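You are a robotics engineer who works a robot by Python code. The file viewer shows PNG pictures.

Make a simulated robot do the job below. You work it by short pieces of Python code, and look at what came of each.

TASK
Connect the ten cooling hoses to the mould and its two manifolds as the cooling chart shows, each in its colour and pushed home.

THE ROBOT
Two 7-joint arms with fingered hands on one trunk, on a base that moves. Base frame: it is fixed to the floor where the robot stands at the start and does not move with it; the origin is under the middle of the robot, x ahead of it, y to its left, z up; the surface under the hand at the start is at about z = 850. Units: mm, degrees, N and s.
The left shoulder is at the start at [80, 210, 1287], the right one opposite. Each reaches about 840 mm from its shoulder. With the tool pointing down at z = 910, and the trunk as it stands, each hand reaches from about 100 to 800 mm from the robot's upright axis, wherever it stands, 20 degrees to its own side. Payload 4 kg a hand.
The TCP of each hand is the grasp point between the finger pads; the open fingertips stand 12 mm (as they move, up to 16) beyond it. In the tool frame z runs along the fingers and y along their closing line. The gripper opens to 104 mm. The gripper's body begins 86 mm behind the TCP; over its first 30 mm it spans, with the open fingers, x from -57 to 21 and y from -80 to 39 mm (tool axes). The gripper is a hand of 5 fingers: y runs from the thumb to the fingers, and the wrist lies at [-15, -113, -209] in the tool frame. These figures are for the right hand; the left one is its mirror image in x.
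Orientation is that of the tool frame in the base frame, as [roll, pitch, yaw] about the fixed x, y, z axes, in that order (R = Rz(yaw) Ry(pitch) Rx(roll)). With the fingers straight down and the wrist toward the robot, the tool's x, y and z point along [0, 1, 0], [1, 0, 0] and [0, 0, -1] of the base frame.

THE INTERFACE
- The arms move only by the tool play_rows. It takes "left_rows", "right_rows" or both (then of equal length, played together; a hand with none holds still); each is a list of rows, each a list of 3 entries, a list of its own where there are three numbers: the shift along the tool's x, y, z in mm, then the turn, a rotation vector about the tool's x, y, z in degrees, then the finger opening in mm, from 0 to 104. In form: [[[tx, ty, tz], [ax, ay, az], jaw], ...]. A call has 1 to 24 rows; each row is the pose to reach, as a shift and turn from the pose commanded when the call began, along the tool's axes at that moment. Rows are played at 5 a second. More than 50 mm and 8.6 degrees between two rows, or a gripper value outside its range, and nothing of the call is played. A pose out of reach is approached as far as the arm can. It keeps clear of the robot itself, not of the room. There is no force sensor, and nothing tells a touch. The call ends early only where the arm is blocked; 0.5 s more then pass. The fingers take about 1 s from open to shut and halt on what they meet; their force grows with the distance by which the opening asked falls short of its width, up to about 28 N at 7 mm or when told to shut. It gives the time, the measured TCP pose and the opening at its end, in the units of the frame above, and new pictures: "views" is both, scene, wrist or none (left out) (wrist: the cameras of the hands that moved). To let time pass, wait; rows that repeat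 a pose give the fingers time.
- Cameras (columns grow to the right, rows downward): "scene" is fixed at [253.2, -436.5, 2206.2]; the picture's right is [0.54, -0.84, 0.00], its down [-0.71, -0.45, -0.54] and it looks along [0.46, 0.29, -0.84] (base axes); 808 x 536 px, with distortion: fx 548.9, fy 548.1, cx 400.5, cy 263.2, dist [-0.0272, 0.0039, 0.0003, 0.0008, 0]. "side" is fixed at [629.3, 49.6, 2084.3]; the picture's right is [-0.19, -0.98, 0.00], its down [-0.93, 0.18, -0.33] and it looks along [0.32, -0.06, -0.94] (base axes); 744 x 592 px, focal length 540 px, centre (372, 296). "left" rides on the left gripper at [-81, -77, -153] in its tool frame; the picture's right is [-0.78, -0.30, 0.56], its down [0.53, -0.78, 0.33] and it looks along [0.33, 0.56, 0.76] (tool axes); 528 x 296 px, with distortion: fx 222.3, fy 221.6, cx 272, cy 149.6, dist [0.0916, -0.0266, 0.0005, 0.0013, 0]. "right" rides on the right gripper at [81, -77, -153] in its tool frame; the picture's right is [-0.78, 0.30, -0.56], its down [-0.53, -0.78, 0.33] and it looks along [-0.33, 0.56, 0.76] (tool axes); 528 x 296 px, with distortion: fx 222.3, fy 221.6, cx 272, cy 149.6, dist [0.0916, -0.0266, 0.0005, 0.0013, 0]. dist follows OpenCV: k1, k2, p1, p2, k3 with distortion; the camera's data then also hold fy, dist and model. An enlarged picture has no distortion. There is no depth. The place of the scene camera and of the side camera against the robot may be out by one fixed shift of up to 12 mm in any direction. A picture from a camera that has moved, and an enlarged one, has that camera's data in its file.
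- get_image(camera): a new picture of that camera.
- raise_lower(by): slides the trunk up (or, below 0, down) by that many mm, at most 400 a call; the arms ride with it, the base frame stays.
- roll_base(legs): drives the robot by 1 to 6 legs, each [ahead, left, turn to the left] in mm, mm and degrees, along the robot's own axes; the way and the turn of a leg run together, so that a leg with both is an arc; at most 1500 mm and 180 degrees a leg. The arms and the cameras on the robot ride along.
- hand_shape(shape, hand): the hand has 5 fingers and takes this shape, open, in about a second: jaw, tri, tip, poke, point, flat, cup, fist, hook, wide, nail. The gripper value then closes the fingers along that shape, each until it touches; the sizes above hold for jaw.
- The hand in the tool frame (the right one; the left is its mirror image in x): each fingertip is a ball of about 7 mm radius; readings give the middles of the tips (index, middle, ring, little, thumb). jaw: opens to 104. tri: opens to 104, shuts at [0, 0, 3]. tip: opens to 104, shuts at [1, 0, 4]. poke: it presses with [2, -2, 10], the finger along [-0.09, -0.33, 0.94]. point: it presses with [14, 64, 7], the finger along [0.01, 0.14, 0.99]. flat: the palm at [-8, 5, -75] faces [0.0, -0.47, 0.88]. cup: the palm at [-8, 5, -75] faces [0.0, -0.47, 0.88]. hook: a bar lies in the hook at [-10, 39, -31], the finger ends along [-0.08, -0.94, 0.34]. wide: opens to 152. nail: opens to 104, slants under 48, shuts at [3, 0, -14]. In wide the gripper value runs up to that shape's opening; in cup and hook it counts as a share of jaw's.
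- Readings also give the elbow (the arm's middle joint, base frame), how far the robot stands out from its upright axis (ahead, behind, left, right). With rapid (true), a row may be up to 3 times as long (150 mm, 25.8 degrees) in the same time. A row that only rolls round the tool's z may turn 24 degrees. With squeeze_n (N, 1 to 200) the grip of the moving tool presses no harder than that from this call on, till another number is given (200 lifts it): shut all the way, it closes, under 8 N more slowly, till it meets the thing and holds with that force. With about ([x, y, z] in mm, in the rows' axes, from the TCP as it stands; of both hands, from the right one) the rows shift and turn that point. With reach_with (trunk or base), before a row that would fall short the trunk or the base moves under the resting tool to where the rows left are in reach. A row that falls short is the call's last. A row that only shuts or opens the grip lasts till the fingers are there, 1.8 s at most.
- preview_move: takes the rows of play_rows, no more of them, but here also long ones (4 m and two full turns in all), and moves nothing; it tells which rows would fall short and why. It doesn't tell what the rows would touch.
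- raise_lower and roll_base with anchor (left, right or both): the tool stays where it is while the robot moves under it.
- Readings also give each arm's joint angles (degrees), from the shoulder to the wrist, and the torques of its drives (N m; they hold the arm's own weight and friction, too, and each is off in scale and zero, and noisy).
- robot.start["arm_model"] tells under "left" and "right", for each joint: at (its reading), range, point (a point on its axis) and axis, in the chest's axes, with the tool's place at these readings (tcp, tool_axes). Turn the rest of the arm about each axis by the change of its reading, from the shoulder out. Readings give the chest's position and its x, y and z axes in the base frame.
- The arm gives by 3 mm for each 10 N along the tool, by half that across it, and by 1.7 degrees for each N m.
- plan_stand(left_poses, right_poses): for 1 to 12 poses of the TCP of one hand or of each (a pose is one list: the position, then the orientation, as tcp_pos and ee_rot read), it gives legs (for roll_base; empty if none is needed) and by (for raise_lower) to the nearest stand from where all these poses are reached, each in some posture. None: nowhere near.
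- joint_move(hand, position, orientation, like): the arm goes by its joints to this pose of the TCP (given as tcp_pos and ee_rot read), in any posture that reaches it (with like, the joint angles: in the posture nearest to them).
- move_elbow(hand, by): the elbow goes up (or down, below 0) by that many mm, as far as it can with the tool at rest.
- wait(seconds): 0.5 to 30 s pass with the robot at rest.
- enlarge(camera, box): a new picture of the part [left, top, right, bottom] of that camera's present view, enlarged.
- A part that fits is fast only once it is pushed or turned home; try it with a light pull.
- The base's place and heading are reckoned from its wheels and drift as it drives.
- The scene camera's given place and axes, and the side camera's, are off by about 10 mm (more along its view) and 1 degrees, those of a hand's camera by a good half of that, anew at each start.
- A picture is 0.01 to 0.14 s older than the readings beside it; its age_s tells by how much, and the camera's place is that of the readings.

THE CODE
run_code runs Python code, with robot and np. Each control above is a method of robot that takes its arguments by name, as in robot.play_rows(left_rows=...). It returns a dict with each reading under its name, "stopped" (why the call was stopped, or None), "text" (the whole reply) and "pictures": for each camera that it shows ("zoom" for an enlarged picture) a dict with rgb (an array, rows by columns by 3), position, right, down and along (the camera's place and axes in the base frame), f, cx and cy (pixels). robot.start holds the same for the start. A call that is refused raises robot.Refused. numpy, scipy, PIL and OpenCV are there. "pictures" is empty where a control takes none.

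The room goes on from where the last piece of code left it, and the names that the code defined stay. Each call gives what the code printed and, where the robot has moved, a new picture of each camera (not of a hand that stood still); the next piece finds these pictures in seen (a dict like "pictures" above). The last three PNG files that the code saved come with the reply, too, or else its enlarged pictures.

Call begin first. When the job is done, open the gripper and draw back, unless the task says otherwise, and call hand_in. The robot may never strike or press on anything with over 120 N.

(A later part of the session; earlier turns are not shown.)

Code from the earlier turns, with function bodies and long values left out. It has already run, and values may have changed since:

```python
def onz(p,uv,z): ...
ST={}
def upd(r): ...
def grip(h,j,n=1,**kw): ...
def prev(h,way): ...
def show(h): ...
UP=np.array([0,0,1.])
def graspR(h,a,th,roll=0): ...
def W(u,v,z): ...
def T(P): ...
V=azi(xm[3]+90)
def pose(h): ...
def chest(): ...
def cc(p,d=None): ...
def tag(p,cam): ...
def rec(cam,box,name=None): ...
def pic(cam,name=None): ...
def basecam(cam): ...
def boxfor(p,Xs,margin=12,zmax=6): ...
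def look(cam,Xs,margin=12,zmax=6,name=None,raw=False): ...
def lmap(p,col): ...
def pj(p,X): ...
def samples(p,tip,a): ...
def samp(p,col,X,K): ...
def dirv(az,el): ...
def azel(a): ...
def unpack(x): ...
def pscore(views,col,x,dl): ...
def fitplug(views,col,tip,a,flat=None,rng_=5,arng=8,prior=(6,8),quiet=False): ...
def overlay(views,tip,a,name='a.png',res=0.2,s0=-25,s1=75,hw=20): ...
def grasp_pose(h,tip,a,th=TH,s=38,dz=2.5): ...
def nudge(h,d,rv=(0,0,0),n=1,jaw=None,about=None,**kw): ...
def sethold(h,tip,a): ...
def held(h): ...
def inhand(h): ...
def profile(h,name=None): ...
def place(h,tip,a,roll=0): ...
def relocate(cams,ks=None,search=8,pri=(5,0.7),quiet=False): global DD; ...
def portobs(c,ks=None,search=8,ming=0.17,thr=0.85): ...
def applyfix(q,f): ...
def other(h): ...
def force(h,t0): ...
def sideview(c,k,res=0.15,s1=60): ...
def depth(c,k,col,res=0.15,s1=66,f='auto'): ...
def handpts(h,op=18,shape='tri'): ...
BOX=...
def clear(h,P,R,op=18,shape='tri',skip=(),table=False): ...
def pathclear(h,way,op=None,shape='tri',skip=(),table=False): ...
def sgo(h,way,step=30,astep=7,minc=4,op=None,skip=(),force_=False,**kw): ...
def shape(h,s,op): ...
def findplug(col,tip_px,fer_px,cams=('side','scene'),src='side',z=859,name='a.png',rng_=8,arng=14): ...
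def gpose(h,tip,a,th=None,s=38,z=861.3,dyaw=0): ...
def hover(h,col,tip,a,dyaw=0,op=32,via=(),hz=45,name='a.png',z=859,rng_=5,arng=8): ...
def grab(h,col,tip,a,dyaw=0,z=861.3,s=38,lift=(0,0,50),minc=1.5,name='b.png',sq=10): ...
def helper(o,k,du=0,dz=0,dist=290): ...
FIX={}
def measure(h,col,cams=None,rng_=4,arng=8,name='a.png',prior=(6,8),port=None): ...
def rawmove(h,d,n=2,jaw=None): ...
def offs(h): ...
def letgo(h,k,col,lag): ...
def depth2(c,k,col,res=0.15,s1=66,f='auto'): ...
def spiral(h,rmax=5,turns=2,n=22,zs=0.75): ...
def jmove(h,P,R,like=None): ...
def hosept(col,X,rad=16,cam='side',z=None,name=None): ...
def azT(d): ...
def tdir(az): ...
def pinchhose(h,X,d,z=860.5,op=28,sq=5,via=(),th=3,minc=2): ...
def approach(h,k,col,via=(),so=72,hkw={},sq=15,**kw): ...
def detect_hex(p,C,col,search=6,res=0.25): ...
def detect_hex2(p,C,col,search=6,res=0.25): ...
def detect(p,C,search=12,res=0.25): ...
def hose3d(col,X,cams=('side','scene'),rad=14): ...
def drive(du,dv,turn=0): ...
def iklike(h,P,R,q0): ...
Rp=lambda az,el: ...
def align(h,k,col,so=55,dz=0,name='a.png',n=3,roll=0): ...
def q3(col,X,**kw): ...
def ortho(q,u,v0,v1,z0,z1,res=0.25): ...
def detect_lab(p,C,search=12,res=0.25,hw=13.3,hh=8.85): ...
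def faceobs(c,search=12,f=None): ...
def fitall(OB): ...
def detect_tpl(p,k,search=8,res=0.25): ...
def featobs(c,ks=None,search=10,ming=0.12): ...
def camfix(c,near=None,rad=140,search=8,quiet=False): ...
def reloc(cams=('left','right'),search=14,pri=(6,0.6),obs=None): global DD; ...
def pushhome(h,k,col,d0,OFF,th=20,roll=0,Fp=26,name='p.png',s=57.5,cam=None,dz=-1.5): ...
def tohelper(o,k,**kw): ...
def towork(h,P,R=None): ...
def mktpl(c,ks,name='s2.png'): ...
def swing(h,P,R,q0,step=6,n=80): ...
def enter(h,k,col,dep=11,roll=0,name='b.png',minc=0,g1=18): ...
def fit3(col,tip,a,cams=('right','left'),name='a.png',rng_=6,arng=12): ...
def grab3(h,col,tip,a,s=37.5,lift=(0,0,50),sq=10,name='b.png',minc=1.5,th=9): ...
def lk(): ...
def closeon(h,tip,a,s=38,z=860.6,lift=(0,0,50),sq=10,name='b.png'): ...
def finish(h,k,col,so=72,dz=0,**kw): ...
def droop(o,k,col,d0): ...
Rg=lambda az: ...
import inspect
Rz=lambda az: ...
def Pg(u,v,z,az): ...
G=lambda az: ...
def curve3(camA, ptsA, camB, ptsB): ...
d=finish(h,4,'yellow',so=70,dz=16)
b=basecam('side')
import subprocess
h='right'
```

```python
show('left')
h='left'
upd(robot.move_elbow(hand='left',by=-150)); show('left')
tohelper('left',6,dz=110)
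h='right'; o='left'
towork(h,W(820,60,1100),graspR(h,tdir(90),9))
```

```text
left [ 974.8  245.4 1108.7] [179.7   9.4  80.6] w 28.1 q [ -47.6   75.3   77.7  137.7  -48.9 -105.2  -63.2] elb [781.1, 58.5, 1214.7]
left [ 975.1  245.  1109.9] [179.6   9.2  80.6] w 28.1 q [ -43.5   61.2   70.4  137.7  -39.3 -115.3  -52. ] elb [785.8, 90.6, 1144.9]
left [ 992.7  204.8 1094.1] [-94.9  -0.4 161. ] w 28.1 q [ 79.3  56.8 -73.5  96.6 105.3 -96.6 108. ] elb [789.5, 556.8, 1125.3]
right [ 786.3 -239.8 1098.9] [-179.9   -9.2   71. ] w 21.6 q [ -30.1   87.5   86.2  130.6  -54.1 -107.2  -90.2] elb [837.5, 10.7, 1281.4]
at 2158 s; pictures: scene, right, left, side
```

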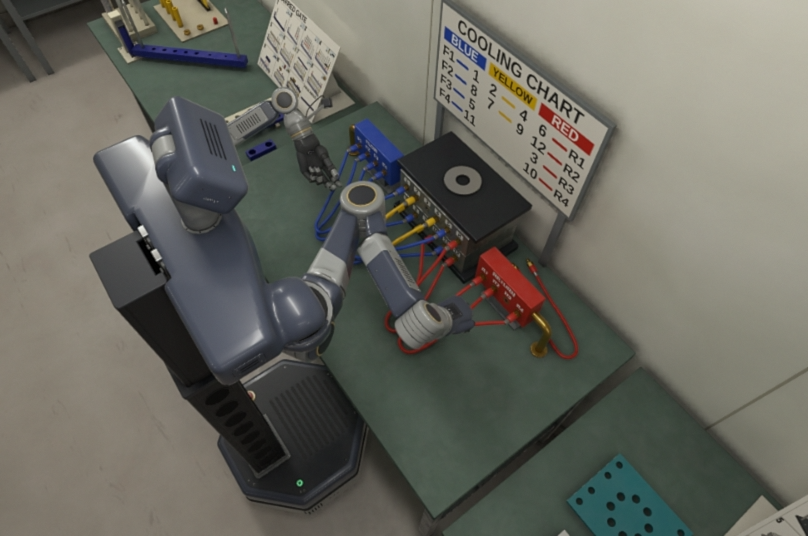

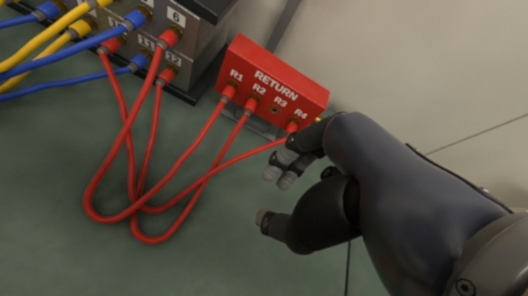

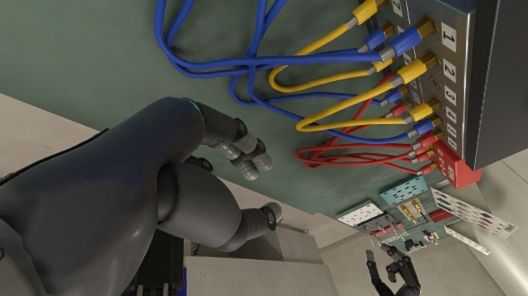

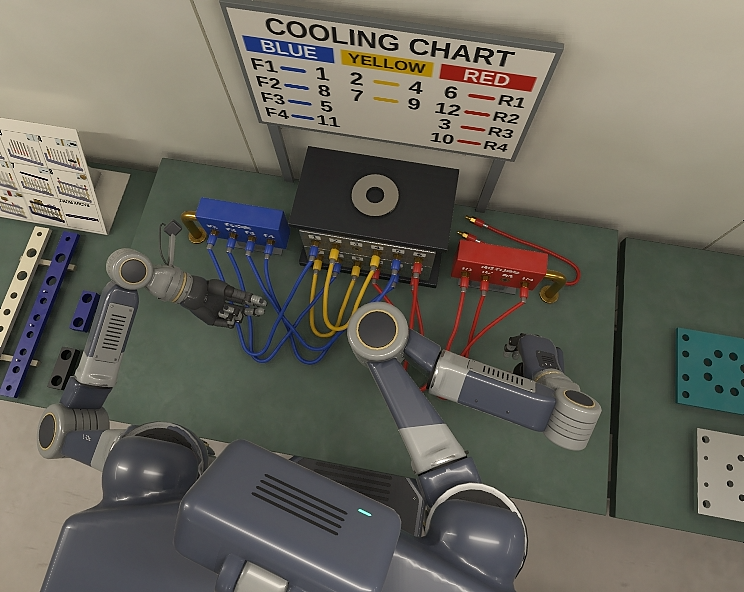

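```python
print(BOX)
sgo(h,[(W(860,60,1030),graspR(h,tdir(110),6))]); show(h)
for dv in (130,180,220):
    for az,th in ((180,3),(180,-15),(160,-10),(200,-10),(110,10)):
        R=graspR(h,tdir(az),th); P=W(1120,-128+dv,861)
        t=prev(h,[(W(950,-100+dv,1000),graspR(h,tdir(140),3),None),(P+UP*60,R,None),(P,R,None)]).split('\n')[0]
        print(dv,az,th,clear(h,P-V*dv,R,op=28),t[:170])
```

```text
{'mould': ((1041, 229, 850), (1250, 524, 1040)), 'top': ((1043, 206, 1037), (1250, 547, 1058)), 'base': ((1032, 206, 850), (1260, 547, 870)), 'ring': ((1098, 330, 1058), (1192, 422, 1068)), 'R': ((1040, -8, 920), (1090, 181, 1026)), 'Rstand': ((1035, 35, 850), (1095, 140, 920)), 'Rpipe': ((1050, -80, 850), (1080, -8, 990)), 'F': ((1040, 572, 920), (1090, 761, 1026)), 'Fstand': ((1035, 612, 850), (1095, 718, 920)), 'Fpipe': ((1050, 761, 850), (1080, 833, 990)), 'sign': ((1240, 20, 1100), (1290, 740, 1500)), 'wall': ((1280, -900, 0), (1400, 1500, 2500))}
right [ 822.8 -255.1 1030.9] [179.9  -5.9  91. ] w 21.6 q [ -25.7   86.3  100.7  116.2  -49.1 -100.7 -108.6] elb [841.0, -8.7, 1274.9]
130 180 3 (26.7, 'Rpipe') right hand would fall short: row 2, 3 (row 2: joint 4 at its end (1 is at the shoulder); short by 66.0 mm and 14.0 degrees; no clear posture reaches the last pose from he
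130 180 -15 (8.6, 'Rpipe') right hand would fall short: row 2, 3 (row 2: joint 4 at its end (1 is at the shoulder); short by 27.0 mm and 6.0 degrees; no clear posture reaches the last pose from her
130 160 -10 (19.0, 'Rpipe') right hand would fall short: row 2, 3 (row 2: joint 4 at its end (1 is at the shoulder); short by 5.0 mm and 1.0 degrees; the last pose is in reach with the trunk moved b
130 200 -10 (13.8, 'Rpipe') right hand would fall short: row 3, 4 (row 3: joint 4 at its end (1 is at the shoulder); short by 63.0 mm and 20.0 degrees; no clear posture reaches the last pose from he
130 110 10 (40.9, 'Rpipe') every row is in reach
180 180 3 (26.7, 'Rpipe') right hand would fall short: row 2, 3 (row 2: joint 4 at its end (1 is at the shoulder); short by 52.0 mm and 11.0 degrees; no clear posture reaches the last pose from he
180 180 -15 (8.6, 'Rpipe') right hand would fall short: row 2, 3 (row 2: joint 4 at its end (1 is at the shoulder); short by 10.0 mm and 2.0 degrees; the last pose is in reach with the trunk moved 
180 160 -10 (19.0, 'Rpipe') right hand would fall short: row 3 (row 3: joint 4 at its end (1 is at the shoulder); short by 17.0 mm and 0.0 degrees; the last pose is in reach with the trunk moved by 
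180 200 -10 (13.8, 'Rpipe') right hand would fall short: row 3, 4 (row 3: joint 4 at its end (1 is at the shoulder); short by 49.0 mm and 16.0 degrees; no clear posture reaches the last pose from he
180 110 10 (40.9, 'Rpipe') every row is in reach
220 180 3 (26.7, 'Rpipe') right hand would fall short: row 2, 3 (row 2: joint 4 at its end (1 is at the shoulder); short by 44.0 mm and 9.0 degrees; no clear posture reaches the last pose from her
220 180 -15 (8.6, 'Rpipe') right hand would fall short: row 3 (row 3: joint 4 at its end (1 is at the shoulder); short by 51.0 mm and 0.0 degrees; the last pose is in reach with the trunk moved by 
220 160 -10 (19.0, 'Rpipe') every row is in reach
220 200 -10 (13.8, 'Rpipe') right hand would fall short: row 3, 4 (row 3: joint 4 at its end (1 is at the shoulder); short by 41.0 mm and 13.0 degrees; no clear posture reaches the last pose from he
220 110 10 (40.9, 'Rpipe') every row is in reach
at 2159 s; pictures: scene, right, side
```

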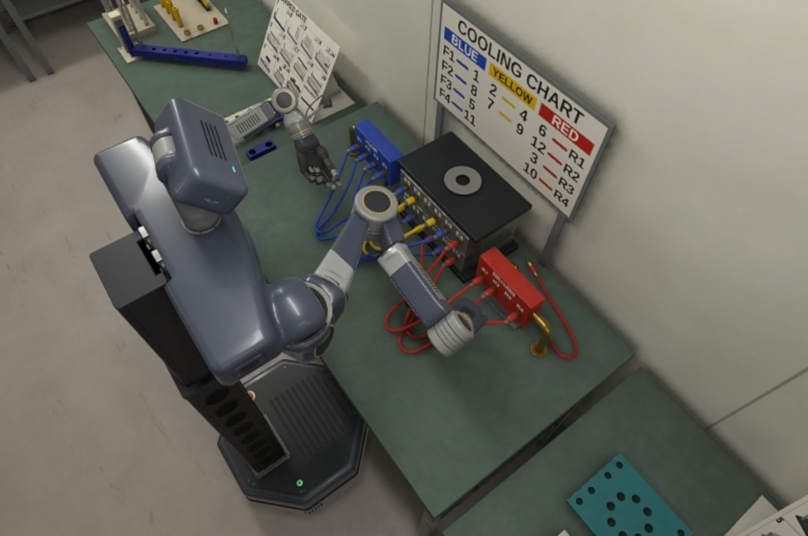

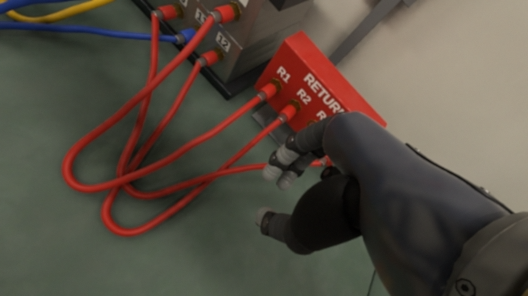

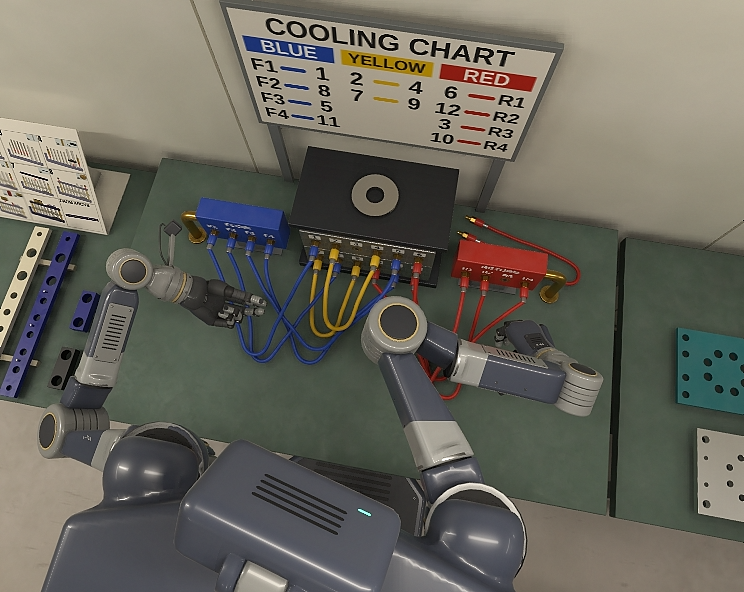

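```python
upd(robot.move_elbow(hand=h,by=-180)); show(h)
sgo(h,[(W(850,120,1060),graspR(h,tdir(100),6))])
drive(0,-175); reloc()
R=graspR(h,tdir(135),6); P=W(1102,-119,861)
print(clear(h,P,R,op=28), prev(h,[(W(980,-140,1000),R,None),(P+UP*70,R,None),(P,R,None)]).split('\n')[0])
sgo(h,[(W(980,-140,1000),R,28),(P+UP*70-V*8,R)]); show(h)
rec('right',[100,60,400,260],'a.png')
```

```text
right [ 821.5 -256.1 1029.8] [-179.9   -6.    90.9] w 21.6 q [ -27.3   63.    86.9  115.9  -28.3 -114.9  -89.8] elb [808.0, -8.7, 1156.9]
base [446.1 169.3   0. ] -19.0
DD [  5.7 -21.5] -2.47 n 12 res med 0.34 max 0.77
(26.9, 'Rpipe') every row is in reach
right [ 980.9 -518.5  931.5] [-179.9   -5.9  115.9] w 27.0 q [  6.8  71.6  80.   27.2 -34.5 -78.7 -85.1] elb [749.8, -335.2, 1196.7]
at 2167 s; pictures: scene, right, left, side, a.png
```

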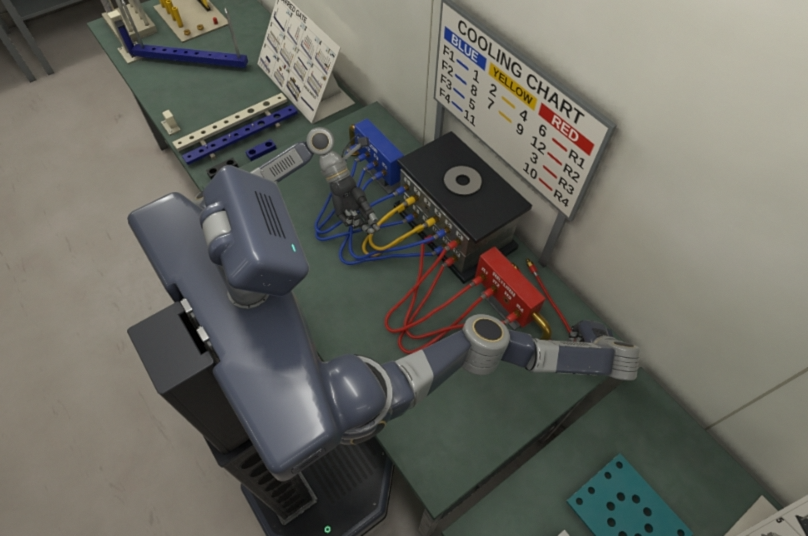

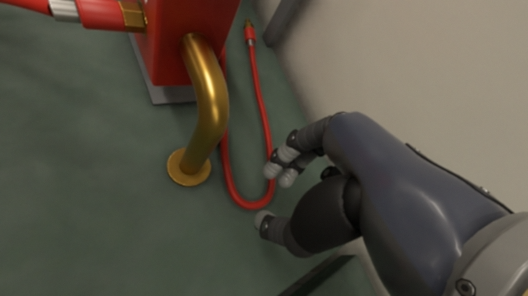

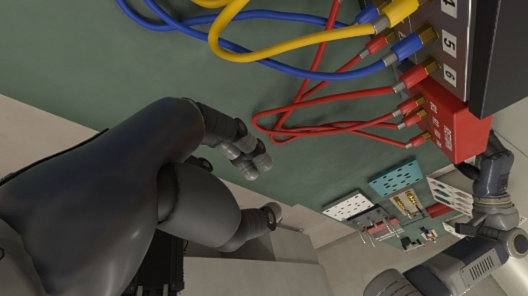

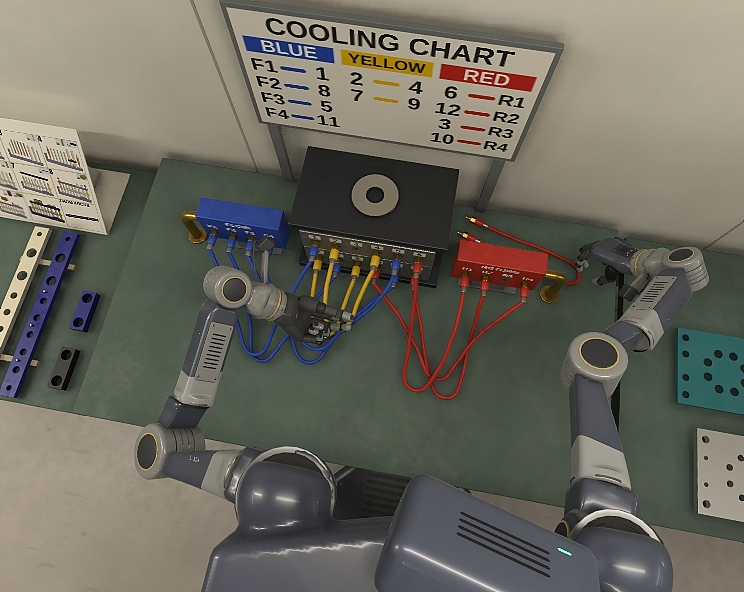

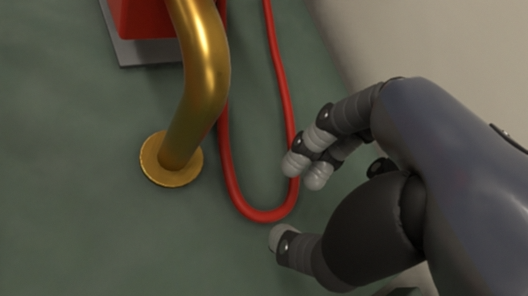

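```python
cr=basecam('right')
pts=[(224,150),(227,170),(231,188),(238,200),(248,206),(260,205),(269,196),(272,180),(268,140),(262,105)]
X=[onz(cr,p,855) for p in pts]
for i,x in enumerate(X): print(pts[i],T(x),round(azT(X[max(i-1,0)]-X[min(i+1,len(X)-1)]),0))
print('flange',T(onz(cr,(189,168),853)))
```

```text
(224, 150) [1108.6  -53.3  855. ] 77.0
(227, 170) [1103.   -78.3  855. ] 79.0
(231, 188) [1099.8 -100.   855. ] 89.0
(238, 200) [1102.6 -115.6  855. ] 114.0
(248, 206) [1111.4 -126.   855. ] 148.0
(260, 205) [1126.1 -130.3  855. ] -178.0
(269, 196) [1142.2 -124.7  855. ] -142.0
(272, 180) [1155.4 -107.5  855. ] -115.0
(268, 140) [1175.3  -53.3  855. ] -108.0
(262, 105) [1191.1    2.1  855. ] -106.0
flange [1064.   -63.9  853. ]
at 2167 s; pictures: none, as the robot has not moved
```

```python
Xp=W(1104.8,-118.8,855); dp=tdir(130)
pinchhose(h,Xp,dp,z=859.5,op=24,sq=8,th=4)
nudge(h,W(-4,-8,14),n=3); print(ST[h+'_gripper_width'],ST[h+'_fingertips'])
rec('right',[150,100,380,260],'a.png'); show(h)
```

```text
hose width 2.2 [[10.7, 10.5, 4.9], [-8.9, 8.0, 4.7], [-0.2, -14.3, 3.7]] [1105.2 -117.3  861.9]
2.2 [[8.2, 8.9, 4.1], [-8.1, 4.7, 4.1], [-25.6, -7.2, -59.9], [-36.6, -8.8, -66.1], [-0.5, -13.7, 2.9]]
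right [ 979.  -516.3  873.2] [179.7  -3.7 110.9] w 2.2 q [  5.1  66.   83.1  28.2 -32.6 -69.6 -86.8] elb [746.5, -322.8, 1169.0]
at 2172 s; pictures: scene, right, side, a.png
```

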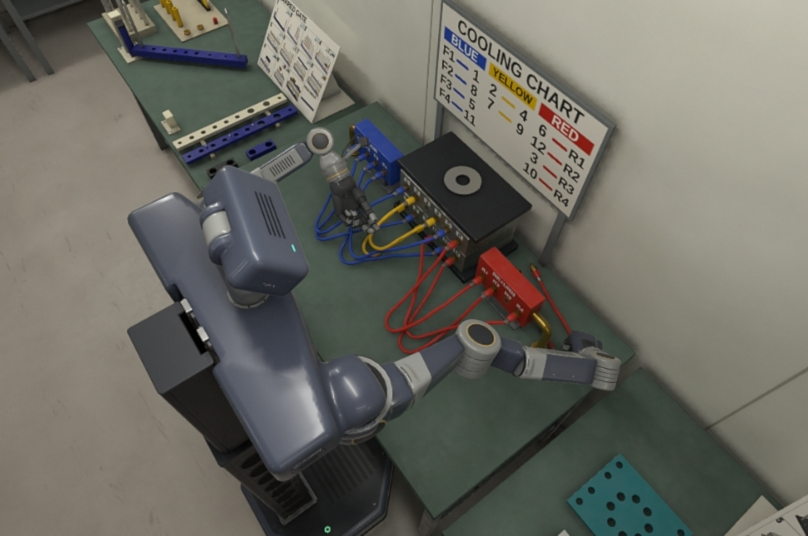

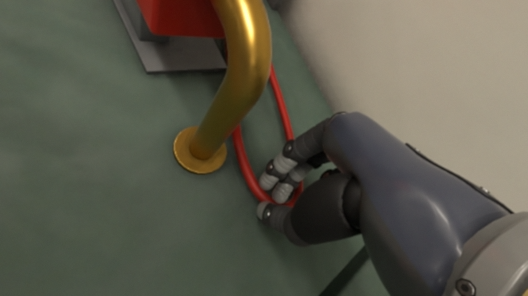

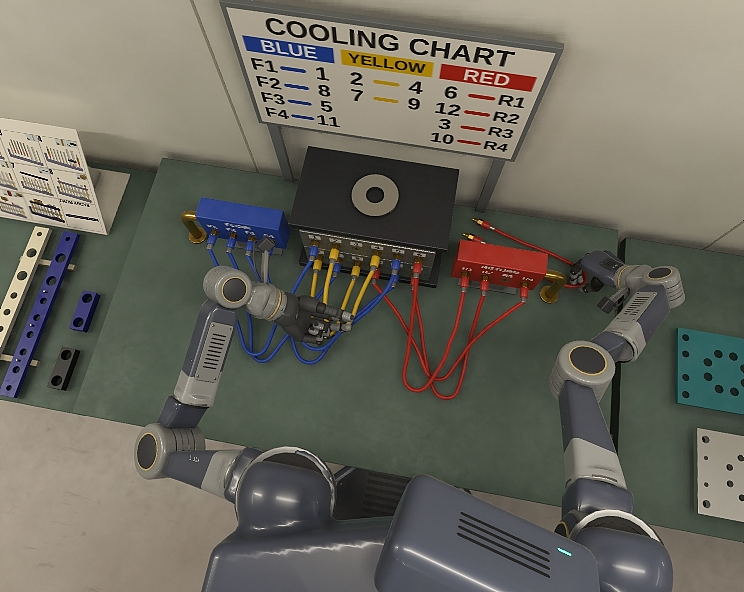

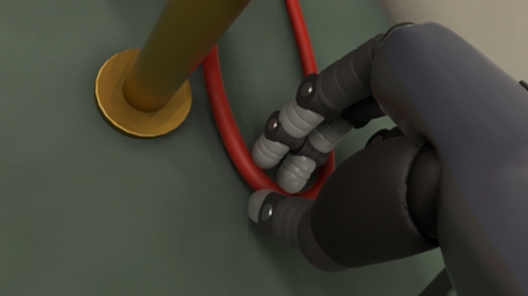

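```python
G=lambda az:graspR(h,tdir(az),4)
sgo(h,[(W(1078,-170,874),G(125)),(W(1020,-184,874),G(112)),(W(930,-180,874),G(88))],step=12,astep=4,minc=3); print(ST[h+'_fingertips']); show(h)
rec('side',[440,190,660,400],'a.png')
```

```text
[[8.2, 8.9, 4.1], [-8.1, 4.7, 4.1], [-25.4, -4.1, -66.1], [-37.1, -6.4, -70.1], [-0.5, -13.7, 2.9]]
right [ 801.3 -505.2  876.4] [-179.7   -4.1   69.5] w 2.4 q [-23.6  58.1 105.5  90.9 -18.8 -73.5 -82.4] elb [745.4, -187.4, 1139.4]
at 2176 s; pictures: scene, right, side, a.png
```

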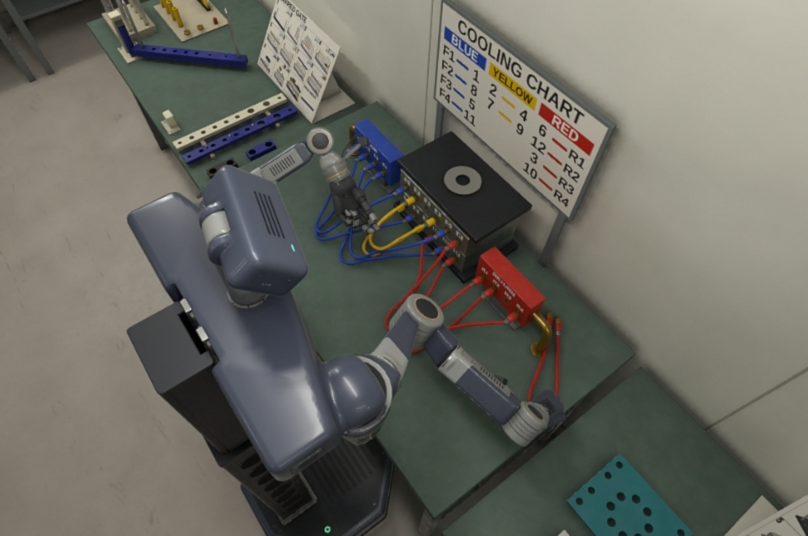

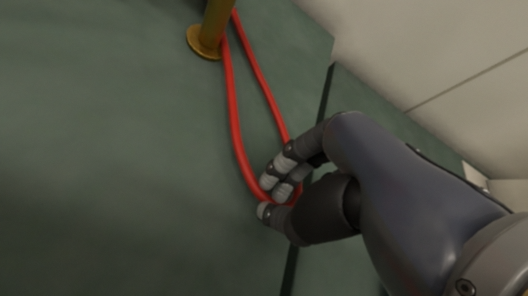

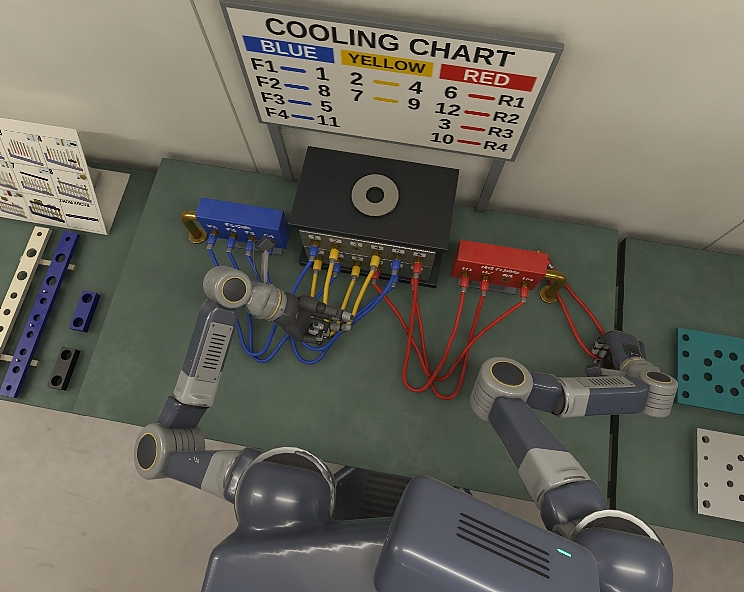

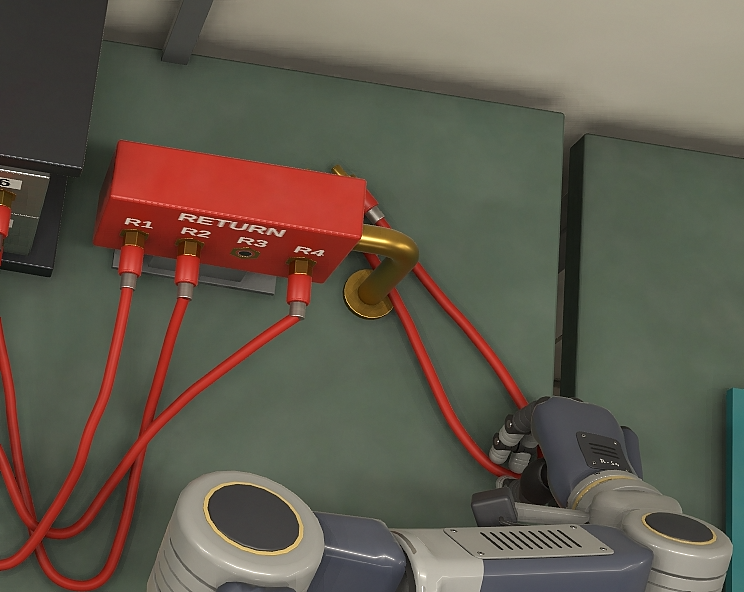

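```python
sgo(h,[(W(830,-178,874),G(76)),(W(740,-165,874),G(66))],step=11,astep=4,minc=3); print(ST[h+'_fingertips']); show(h)
rec('side',[460,230,660,450],'a.png')
print(prev(h,[(W(645,-140,872),G(58),None)])[:200])
```

```text
[[8.2, 8.9, 4.1], [-8.1, 4.7, 4.1], [-25.4, -4.1, -66.1], [-37.1, -6.4, -70.1], [-0.5, -13.7, 2.9]]
right [ 630.3 -420.   871.3] [-179.8   -4.    46.9] w 2.4 q [-38.6  56.3 140.4 122.1   4.9 -77.8 -91. ] elb [727.4, -132.7, 1139.8]
right hand would fall short: row 1 (row 1: joint 3 at its end (1 is at the shoulder); short by 69.0 mm and 6.0 degrees; another posture of the arm reaches the last pose; with reach_with the robot look
at 2181 s; pictures: scene, right, side, a.png
```

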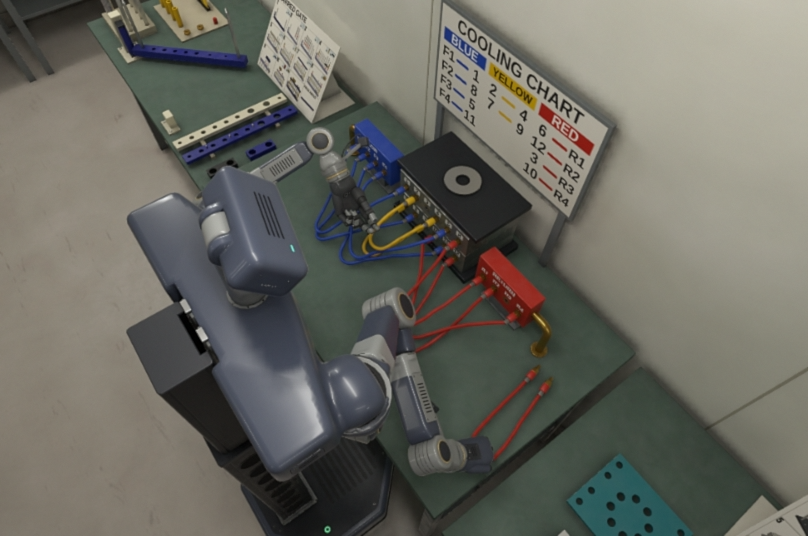

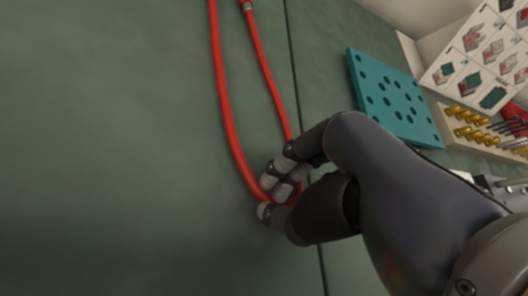

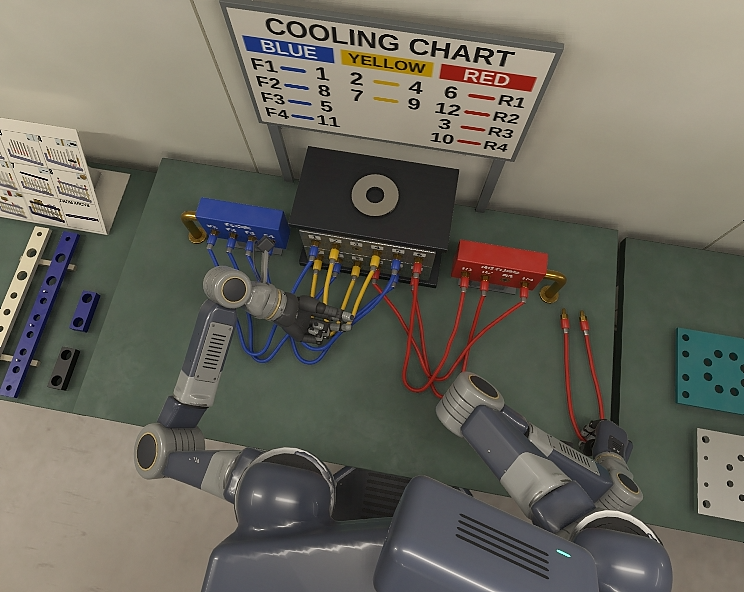

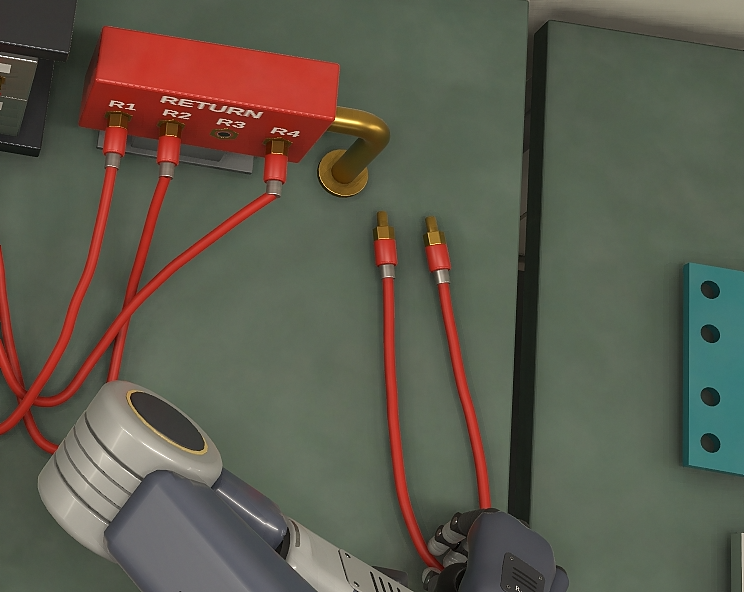

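```python
upd(robot.move_elbow(hand=h,by=-140)); show(h)
for w in ([(W(650,-130,872),G(58),None)],[(W(650,-110,872),G(45),None)],[(W(660,-110,872),G(66),None)]):
    print(prev(h,w)[:160].split('\n')[0])
```

```text
right [ 630.8 -420.2  871.3] [-179.8   -4.    46.9] w 2.4 q [-67.6  39.5 144.9 122.   13.2 -73.3 -63.4] elb [616.2, -67.6, 1073.5]
right hand would fall short: row 1 (row 1: joint 3 at its end (1 is at the shoulder); short by 70.0 mm and 6.0 degrees; another posture of the arm reaches the l
right hand would fall short: row 1 (row 1: joint 3 at its end (1 is at the shoulder); short by 84.0 mm and 17.0 degrees; another posture of the arm reaches the 
right hand would fall short: row 1 (row 1: joint 3 at its end (1 is at the shoulder); short by 69.0 mm and 0.0 degrees; another posture of the arm reaches the l
at 2182 s; pictures: scene, side
```

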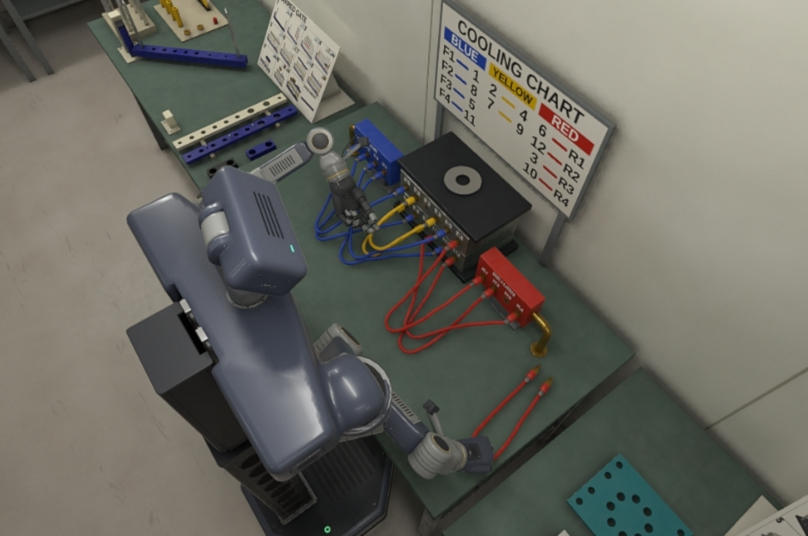

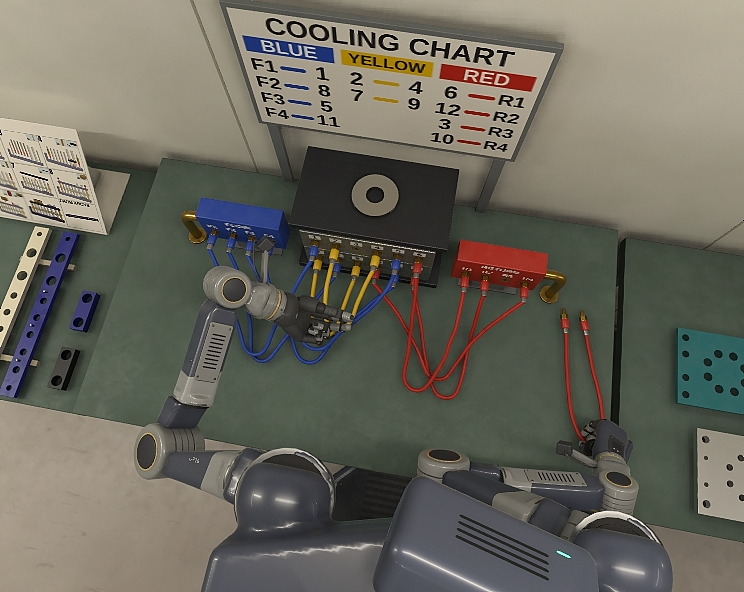

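```python
drive(-85,75); print(T(pose(h)[0]))
nudge(h,W(0,0,-9),n=3); grip(h,20,3); nudge(h,W(0,0,50),n=3)
sgo(h,[(W(760,-80,990),graspR(h,tdir(50),9))]); show(h)
drive(85,-40); reloc()
rec('side',[460,230,660,480],'a.png')
```

```text
base [363.5 249.7   0. ] -18.8
[654.  -89.5 873.5]
right [ 678.8 -349.1  991.6] [-180.    -8.8   31.3] w 20.1 q [-52.6  47.6  99.4 126.5 -24.6 -79.1 -26.7] elb [607.6, 5.7, 1097.2]
base [446.9 205.4   0. ] -18.7
DD [  6.4 -21. ] -2.47 n 8 res med 0.08 max 0.20
at 2192 s; pictures: scene, right, left, side, a.png
```

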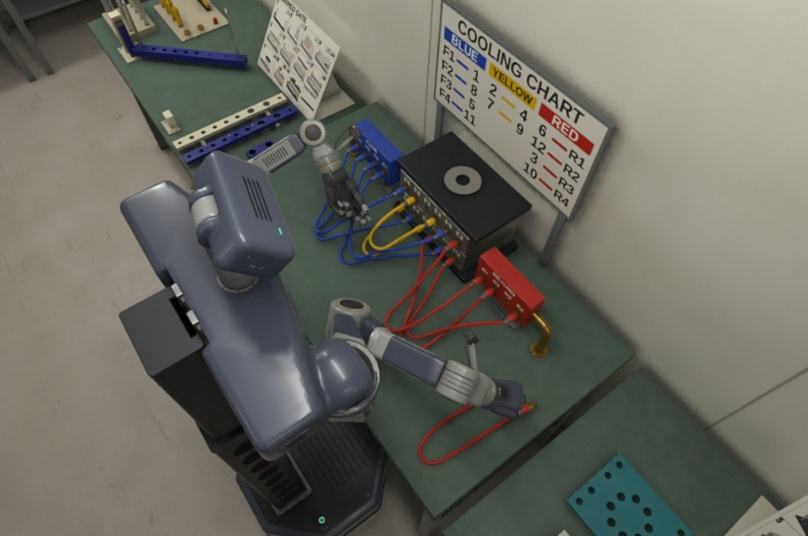

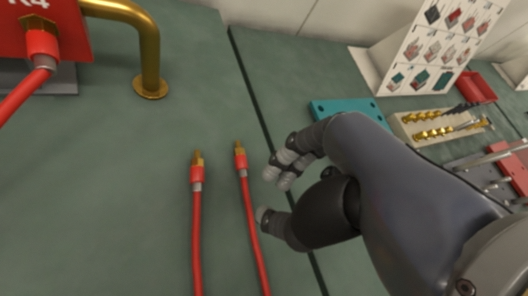

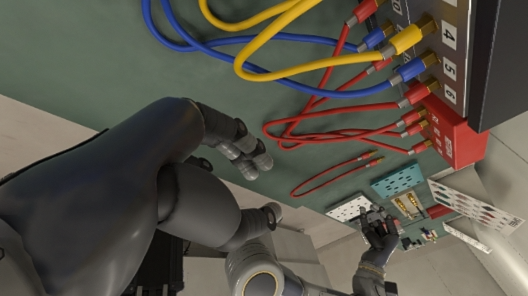

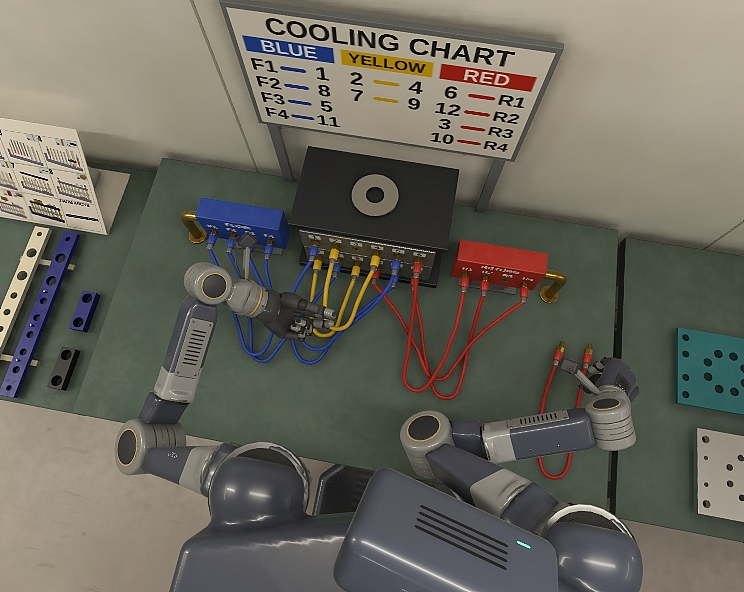

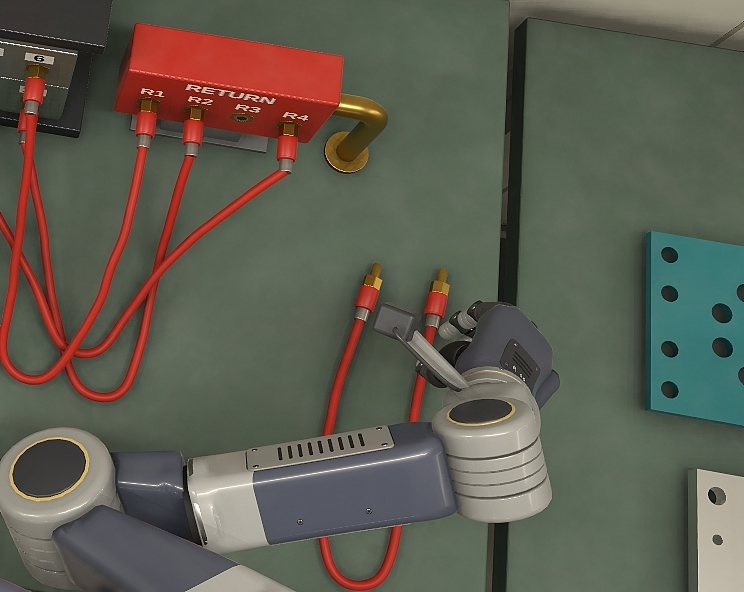

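```python
k='R3'
Ph,Rh=helper(o,'R3',dz=100); sgo(o,[(Ph,Rh)]); show(o)
tA,aA=findplug('red',(197,149),(198,191),cams=('right','side'),src='right',name='c.png'); print(T(tA),azT(aA))
tA,aA=hover(h,'red',tA,aA,op=27,via=[(W(870,-100,960),Rz(10))]); print(T(tA),azT(aA)); show(h)
P,R=gpose(h,tA,aA)
print(prev(h,[(P,R,None),(P+UP*50,R,None),(W(900,0,975),Rz(0),None),(W(910,64,985),Rz(0),None),(W(1010,64,965),Rz(0),None)])[:300])
rec('right',[130,90,360,260],'b.png')
```

```text
left [ 920.8   22.2 1085.6] [-95.   -0.2 161.4] w 28.1 q [ 75.4  53.2 -76.1 103.5 100.4 -90.4 115.8] elb [751.2, 409.6, 1110.5]
plug tip [953.9 -99.1 859. ] az -12.5 el -0.1 sd [0.1 0.1 0.1 0.2 0.3] [('right', 51, 0.08), ('side', 2, 0.52)]
[953.9 -99.1 859. ] -12.464013648298817
plug tip [953.4 -99.4 859. ] az -12.6 el 0.0 sd [0.1 0.1 0.1 0.4 0.3] [('right', 53, 0.15)]
[953.4 -99.4 859. ] -12.631521684489087
right [ 820.4 -416.8  905.7] [-179.8   -8.8  -31.5] w 26.4 q [-54.1  62.2 100.   86.9 -96.8 -59.9  80.2] elb [708.3, -29.5, 1155.4]
every row is in reach
right fingertips at the last pose, as now bent (base frame): [[980.0, -312.0, 964.0], [963.0, -307.0, 961.0], [948.0, -272.0, 1016.0], [937.0, -267.0, 1022.0], [984.0, -270.0, 963.0]]
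at 2195 s; pictures: scene, right, left, side, c.png, a.png, b.png
```

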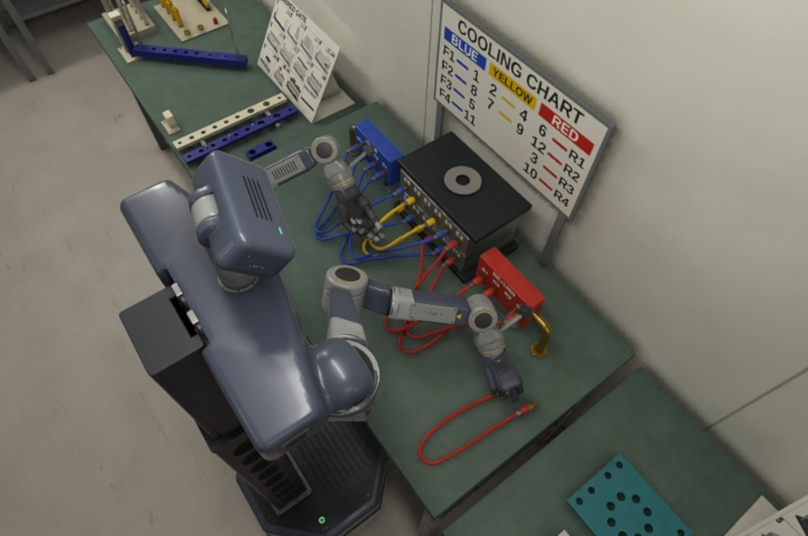

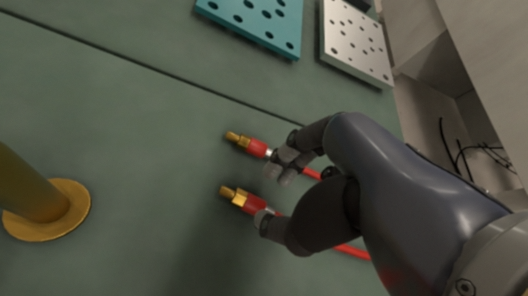

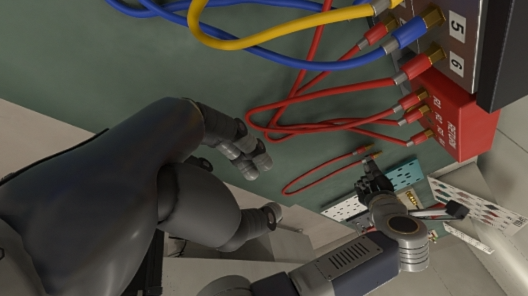

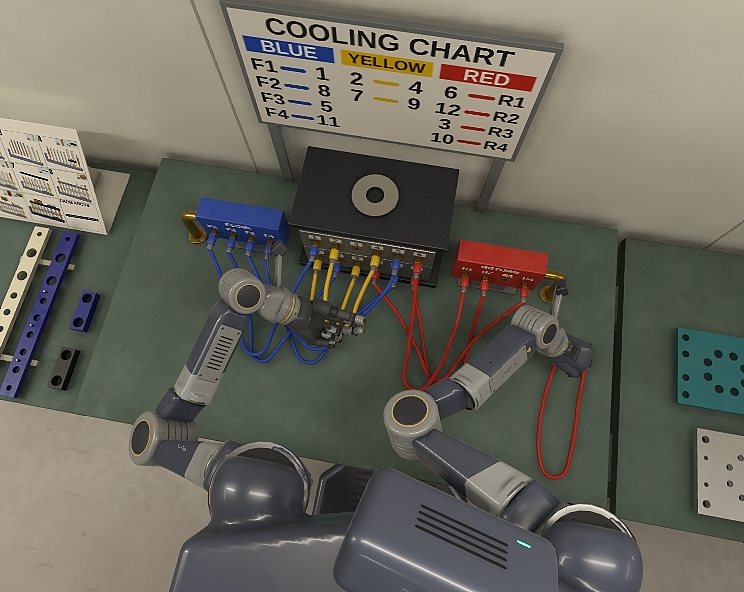

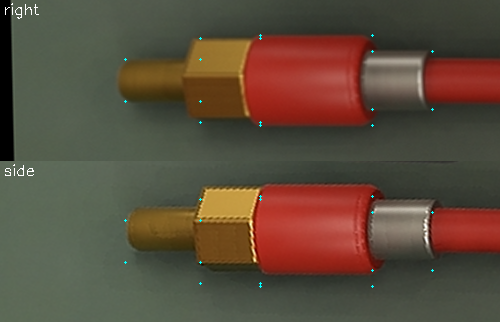

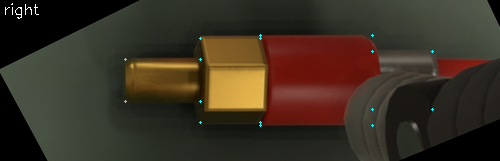

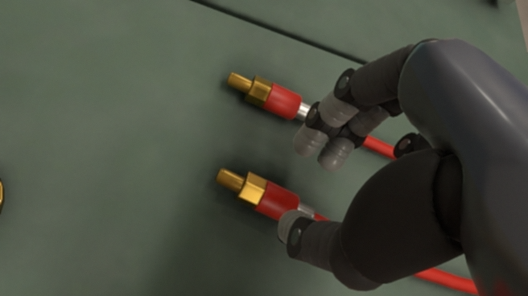

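```python
ok=grab(h,'red',tA,aA,z=860.3,s=37.5,sq=11,lift=(-25,0,50),name='b.png'); print(ok)
if ok and ST[h+'_gripper_width']>10.5:
    sgo(h,[(W(885,-20,975),Rz(-2)),(W(910,64,980),Rz(0))],step=22,astep=7); show(h)
    FIX.clear(); grip(h,0,1,squeeze_n=14); measure(h,'red',port='R3'); print(ST[h+'_fingertips'])
```

```text
at [914.9 -91.  862.7] err [ 1.4 -0.1 -2.4]
  width 14.3 12.7 [[8.5, 14.2, 5.1], [-8.9, 14.8, 4.3], [-0.3, -14.2, 3.3]]
True
right [ 872.8 -271.   980.4] [-180.    -9.1  -18.8] w 13.2 q [ -75.7   71.6   94.6   91.  -106.6  -69.4   84.3] elb [638.9, 51.1, 1199.4]
  fix right [-1.6 -2.1  0.5] [-0.03, 0.06, -0.16] lR2 pR3 lR3 lR4 res 0.06
  fix left [ 0.2 -1.1 -0.5] [0.1, -0.03, -0.04] lR1 lR2 pR3 lR3 lR4 res 0.27
plug tip [948.1  65.2 978.8] az 6.5 el 6.1 sd [0.1 0.2 0.2 0.5 0.6] [('right', 47, 0.14), ('left', 36, 0.09)]
   sleeve mid in tool [-0.6  2.5  2.7] tilt 2.9 yaw -6.5 w 12.9
   tip-port [-91.4   0.8  19.4]
[[9.4, 13.7, 4.0], [-8.3, 14.9, 3.0], [-24.9, -5.3, -65.5], [-36.9, -6.0, -70.1], [-0.3, -14.2, 3.3]]
at 2205 s; pictures: scene, right, side, b.png, a.png
```

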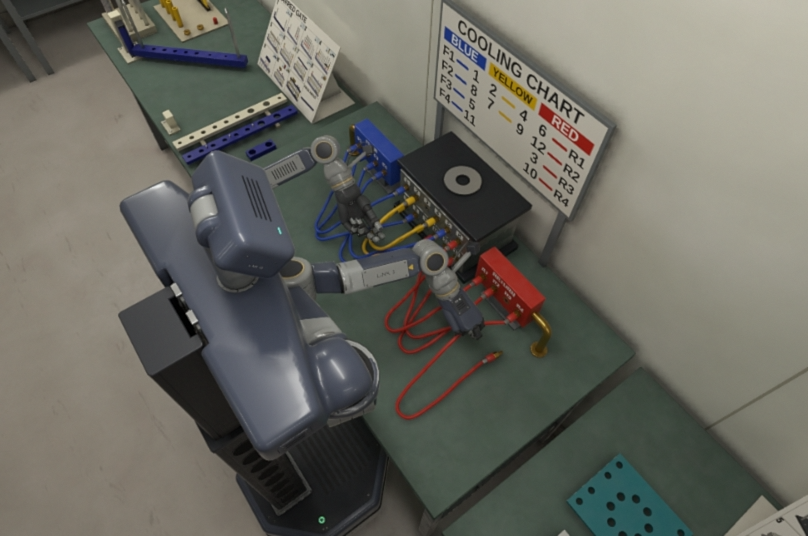

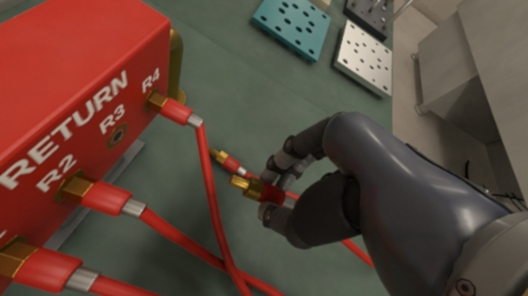

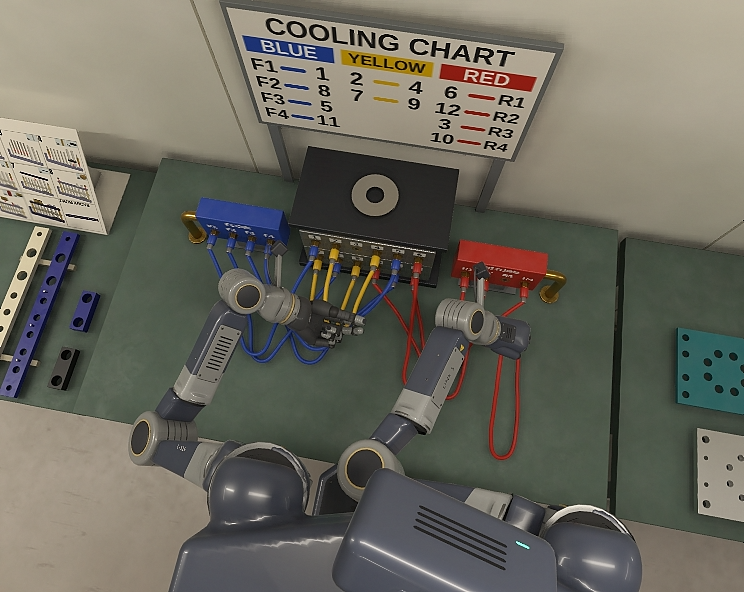

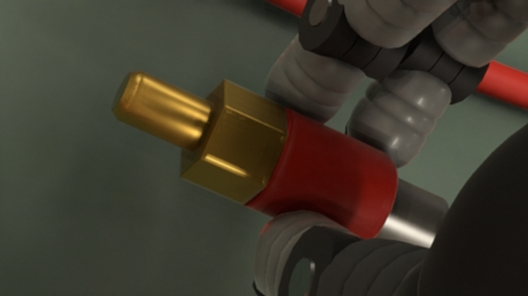

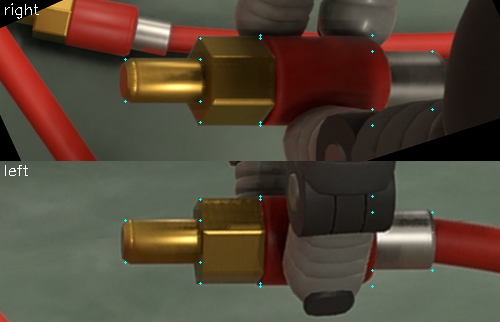

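```python
d=finish(h,'R3','red',so=74,dz=14); print('result',d); show(h)
```

```text
fix right no features
  fix left [ 0.1 -1.2 -0.4] [0.1, -0.03, -0.11] lR1 lR2 pR3 lR3 lR4 res 0.30
plug tip [966.3  63.4 974.1] az -0.3 el -0.9 sd [0.1 0.1 0.2 0.4 0.5] [('right', 47, 0.14), ('left', 36, 0.08)]
   sleeve mid in tool [-1.   2.2  4.6] tilt 3.7 yaw -6.0 w 12.9
   tip-port [-73.2  -1.   14.7]
  clear (4.1, 'R4')
plug tip [1021.7   64.2  958.4] az -1.2 el -0.0 sd [0.1 0.1 0.2 0.4 0.5] [('right', 48, 0.18), ('left', 33, 0.06)]
  at gap: err [ 0.2 -0.2 -1. ] read-pred [ 0.9 -0.6 -0.8] nf 5
  gap 3.2 dz 0.2
  tap 0 depth 4.4 [1.2 0.8 1.6]
  enter [(10.2, 9.8, 4, 0, 2), (13.2, 11.7, 7, -1, 1), (15.2, 13.6, 7, 0, 2), (17.2, 14.7, 9, 0, 2), (19.2, 16.0, 11, 0, 2)] depth 11.0
  released depth 11.0
  droop -2.7
  pinch err [ 0.5 -1.6 -0.9] w 5.6 [[2.0, 9.4, 4.6], [-0.2, -10.5, 2.4]] [2.3 1.2 1.4]
     ('push', [14.9, 0.0, -0.5], [5.1, -3.3, 0.4], [26.0, 2.0, 3.0], 11.0)
     ('wig', 8.7, [19.0, -1.0, 7.0])
     ('push', [18.9, 0.0, -0.5], [9.0, -0.8, -2.0], [26.0, -2.0, 5.0], 15.8)
   [[1.2, 8.7, 3.8], [-1.8, -7.7, 1.3]]
  DEPTH R3 16.1 15.7
result 16.1499999999999
right [ 915.9 -283.9 1019.1] [-179.8  -19.8  -19.1] w 23.8 q [ -74.3   73.    89.5   90.3 -106.5  -65.5   88.4] elb [646.9, 49.0, 1203.8]
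at 2241 s; pictures: scene, right, side, a.png, b.png, p.png
```

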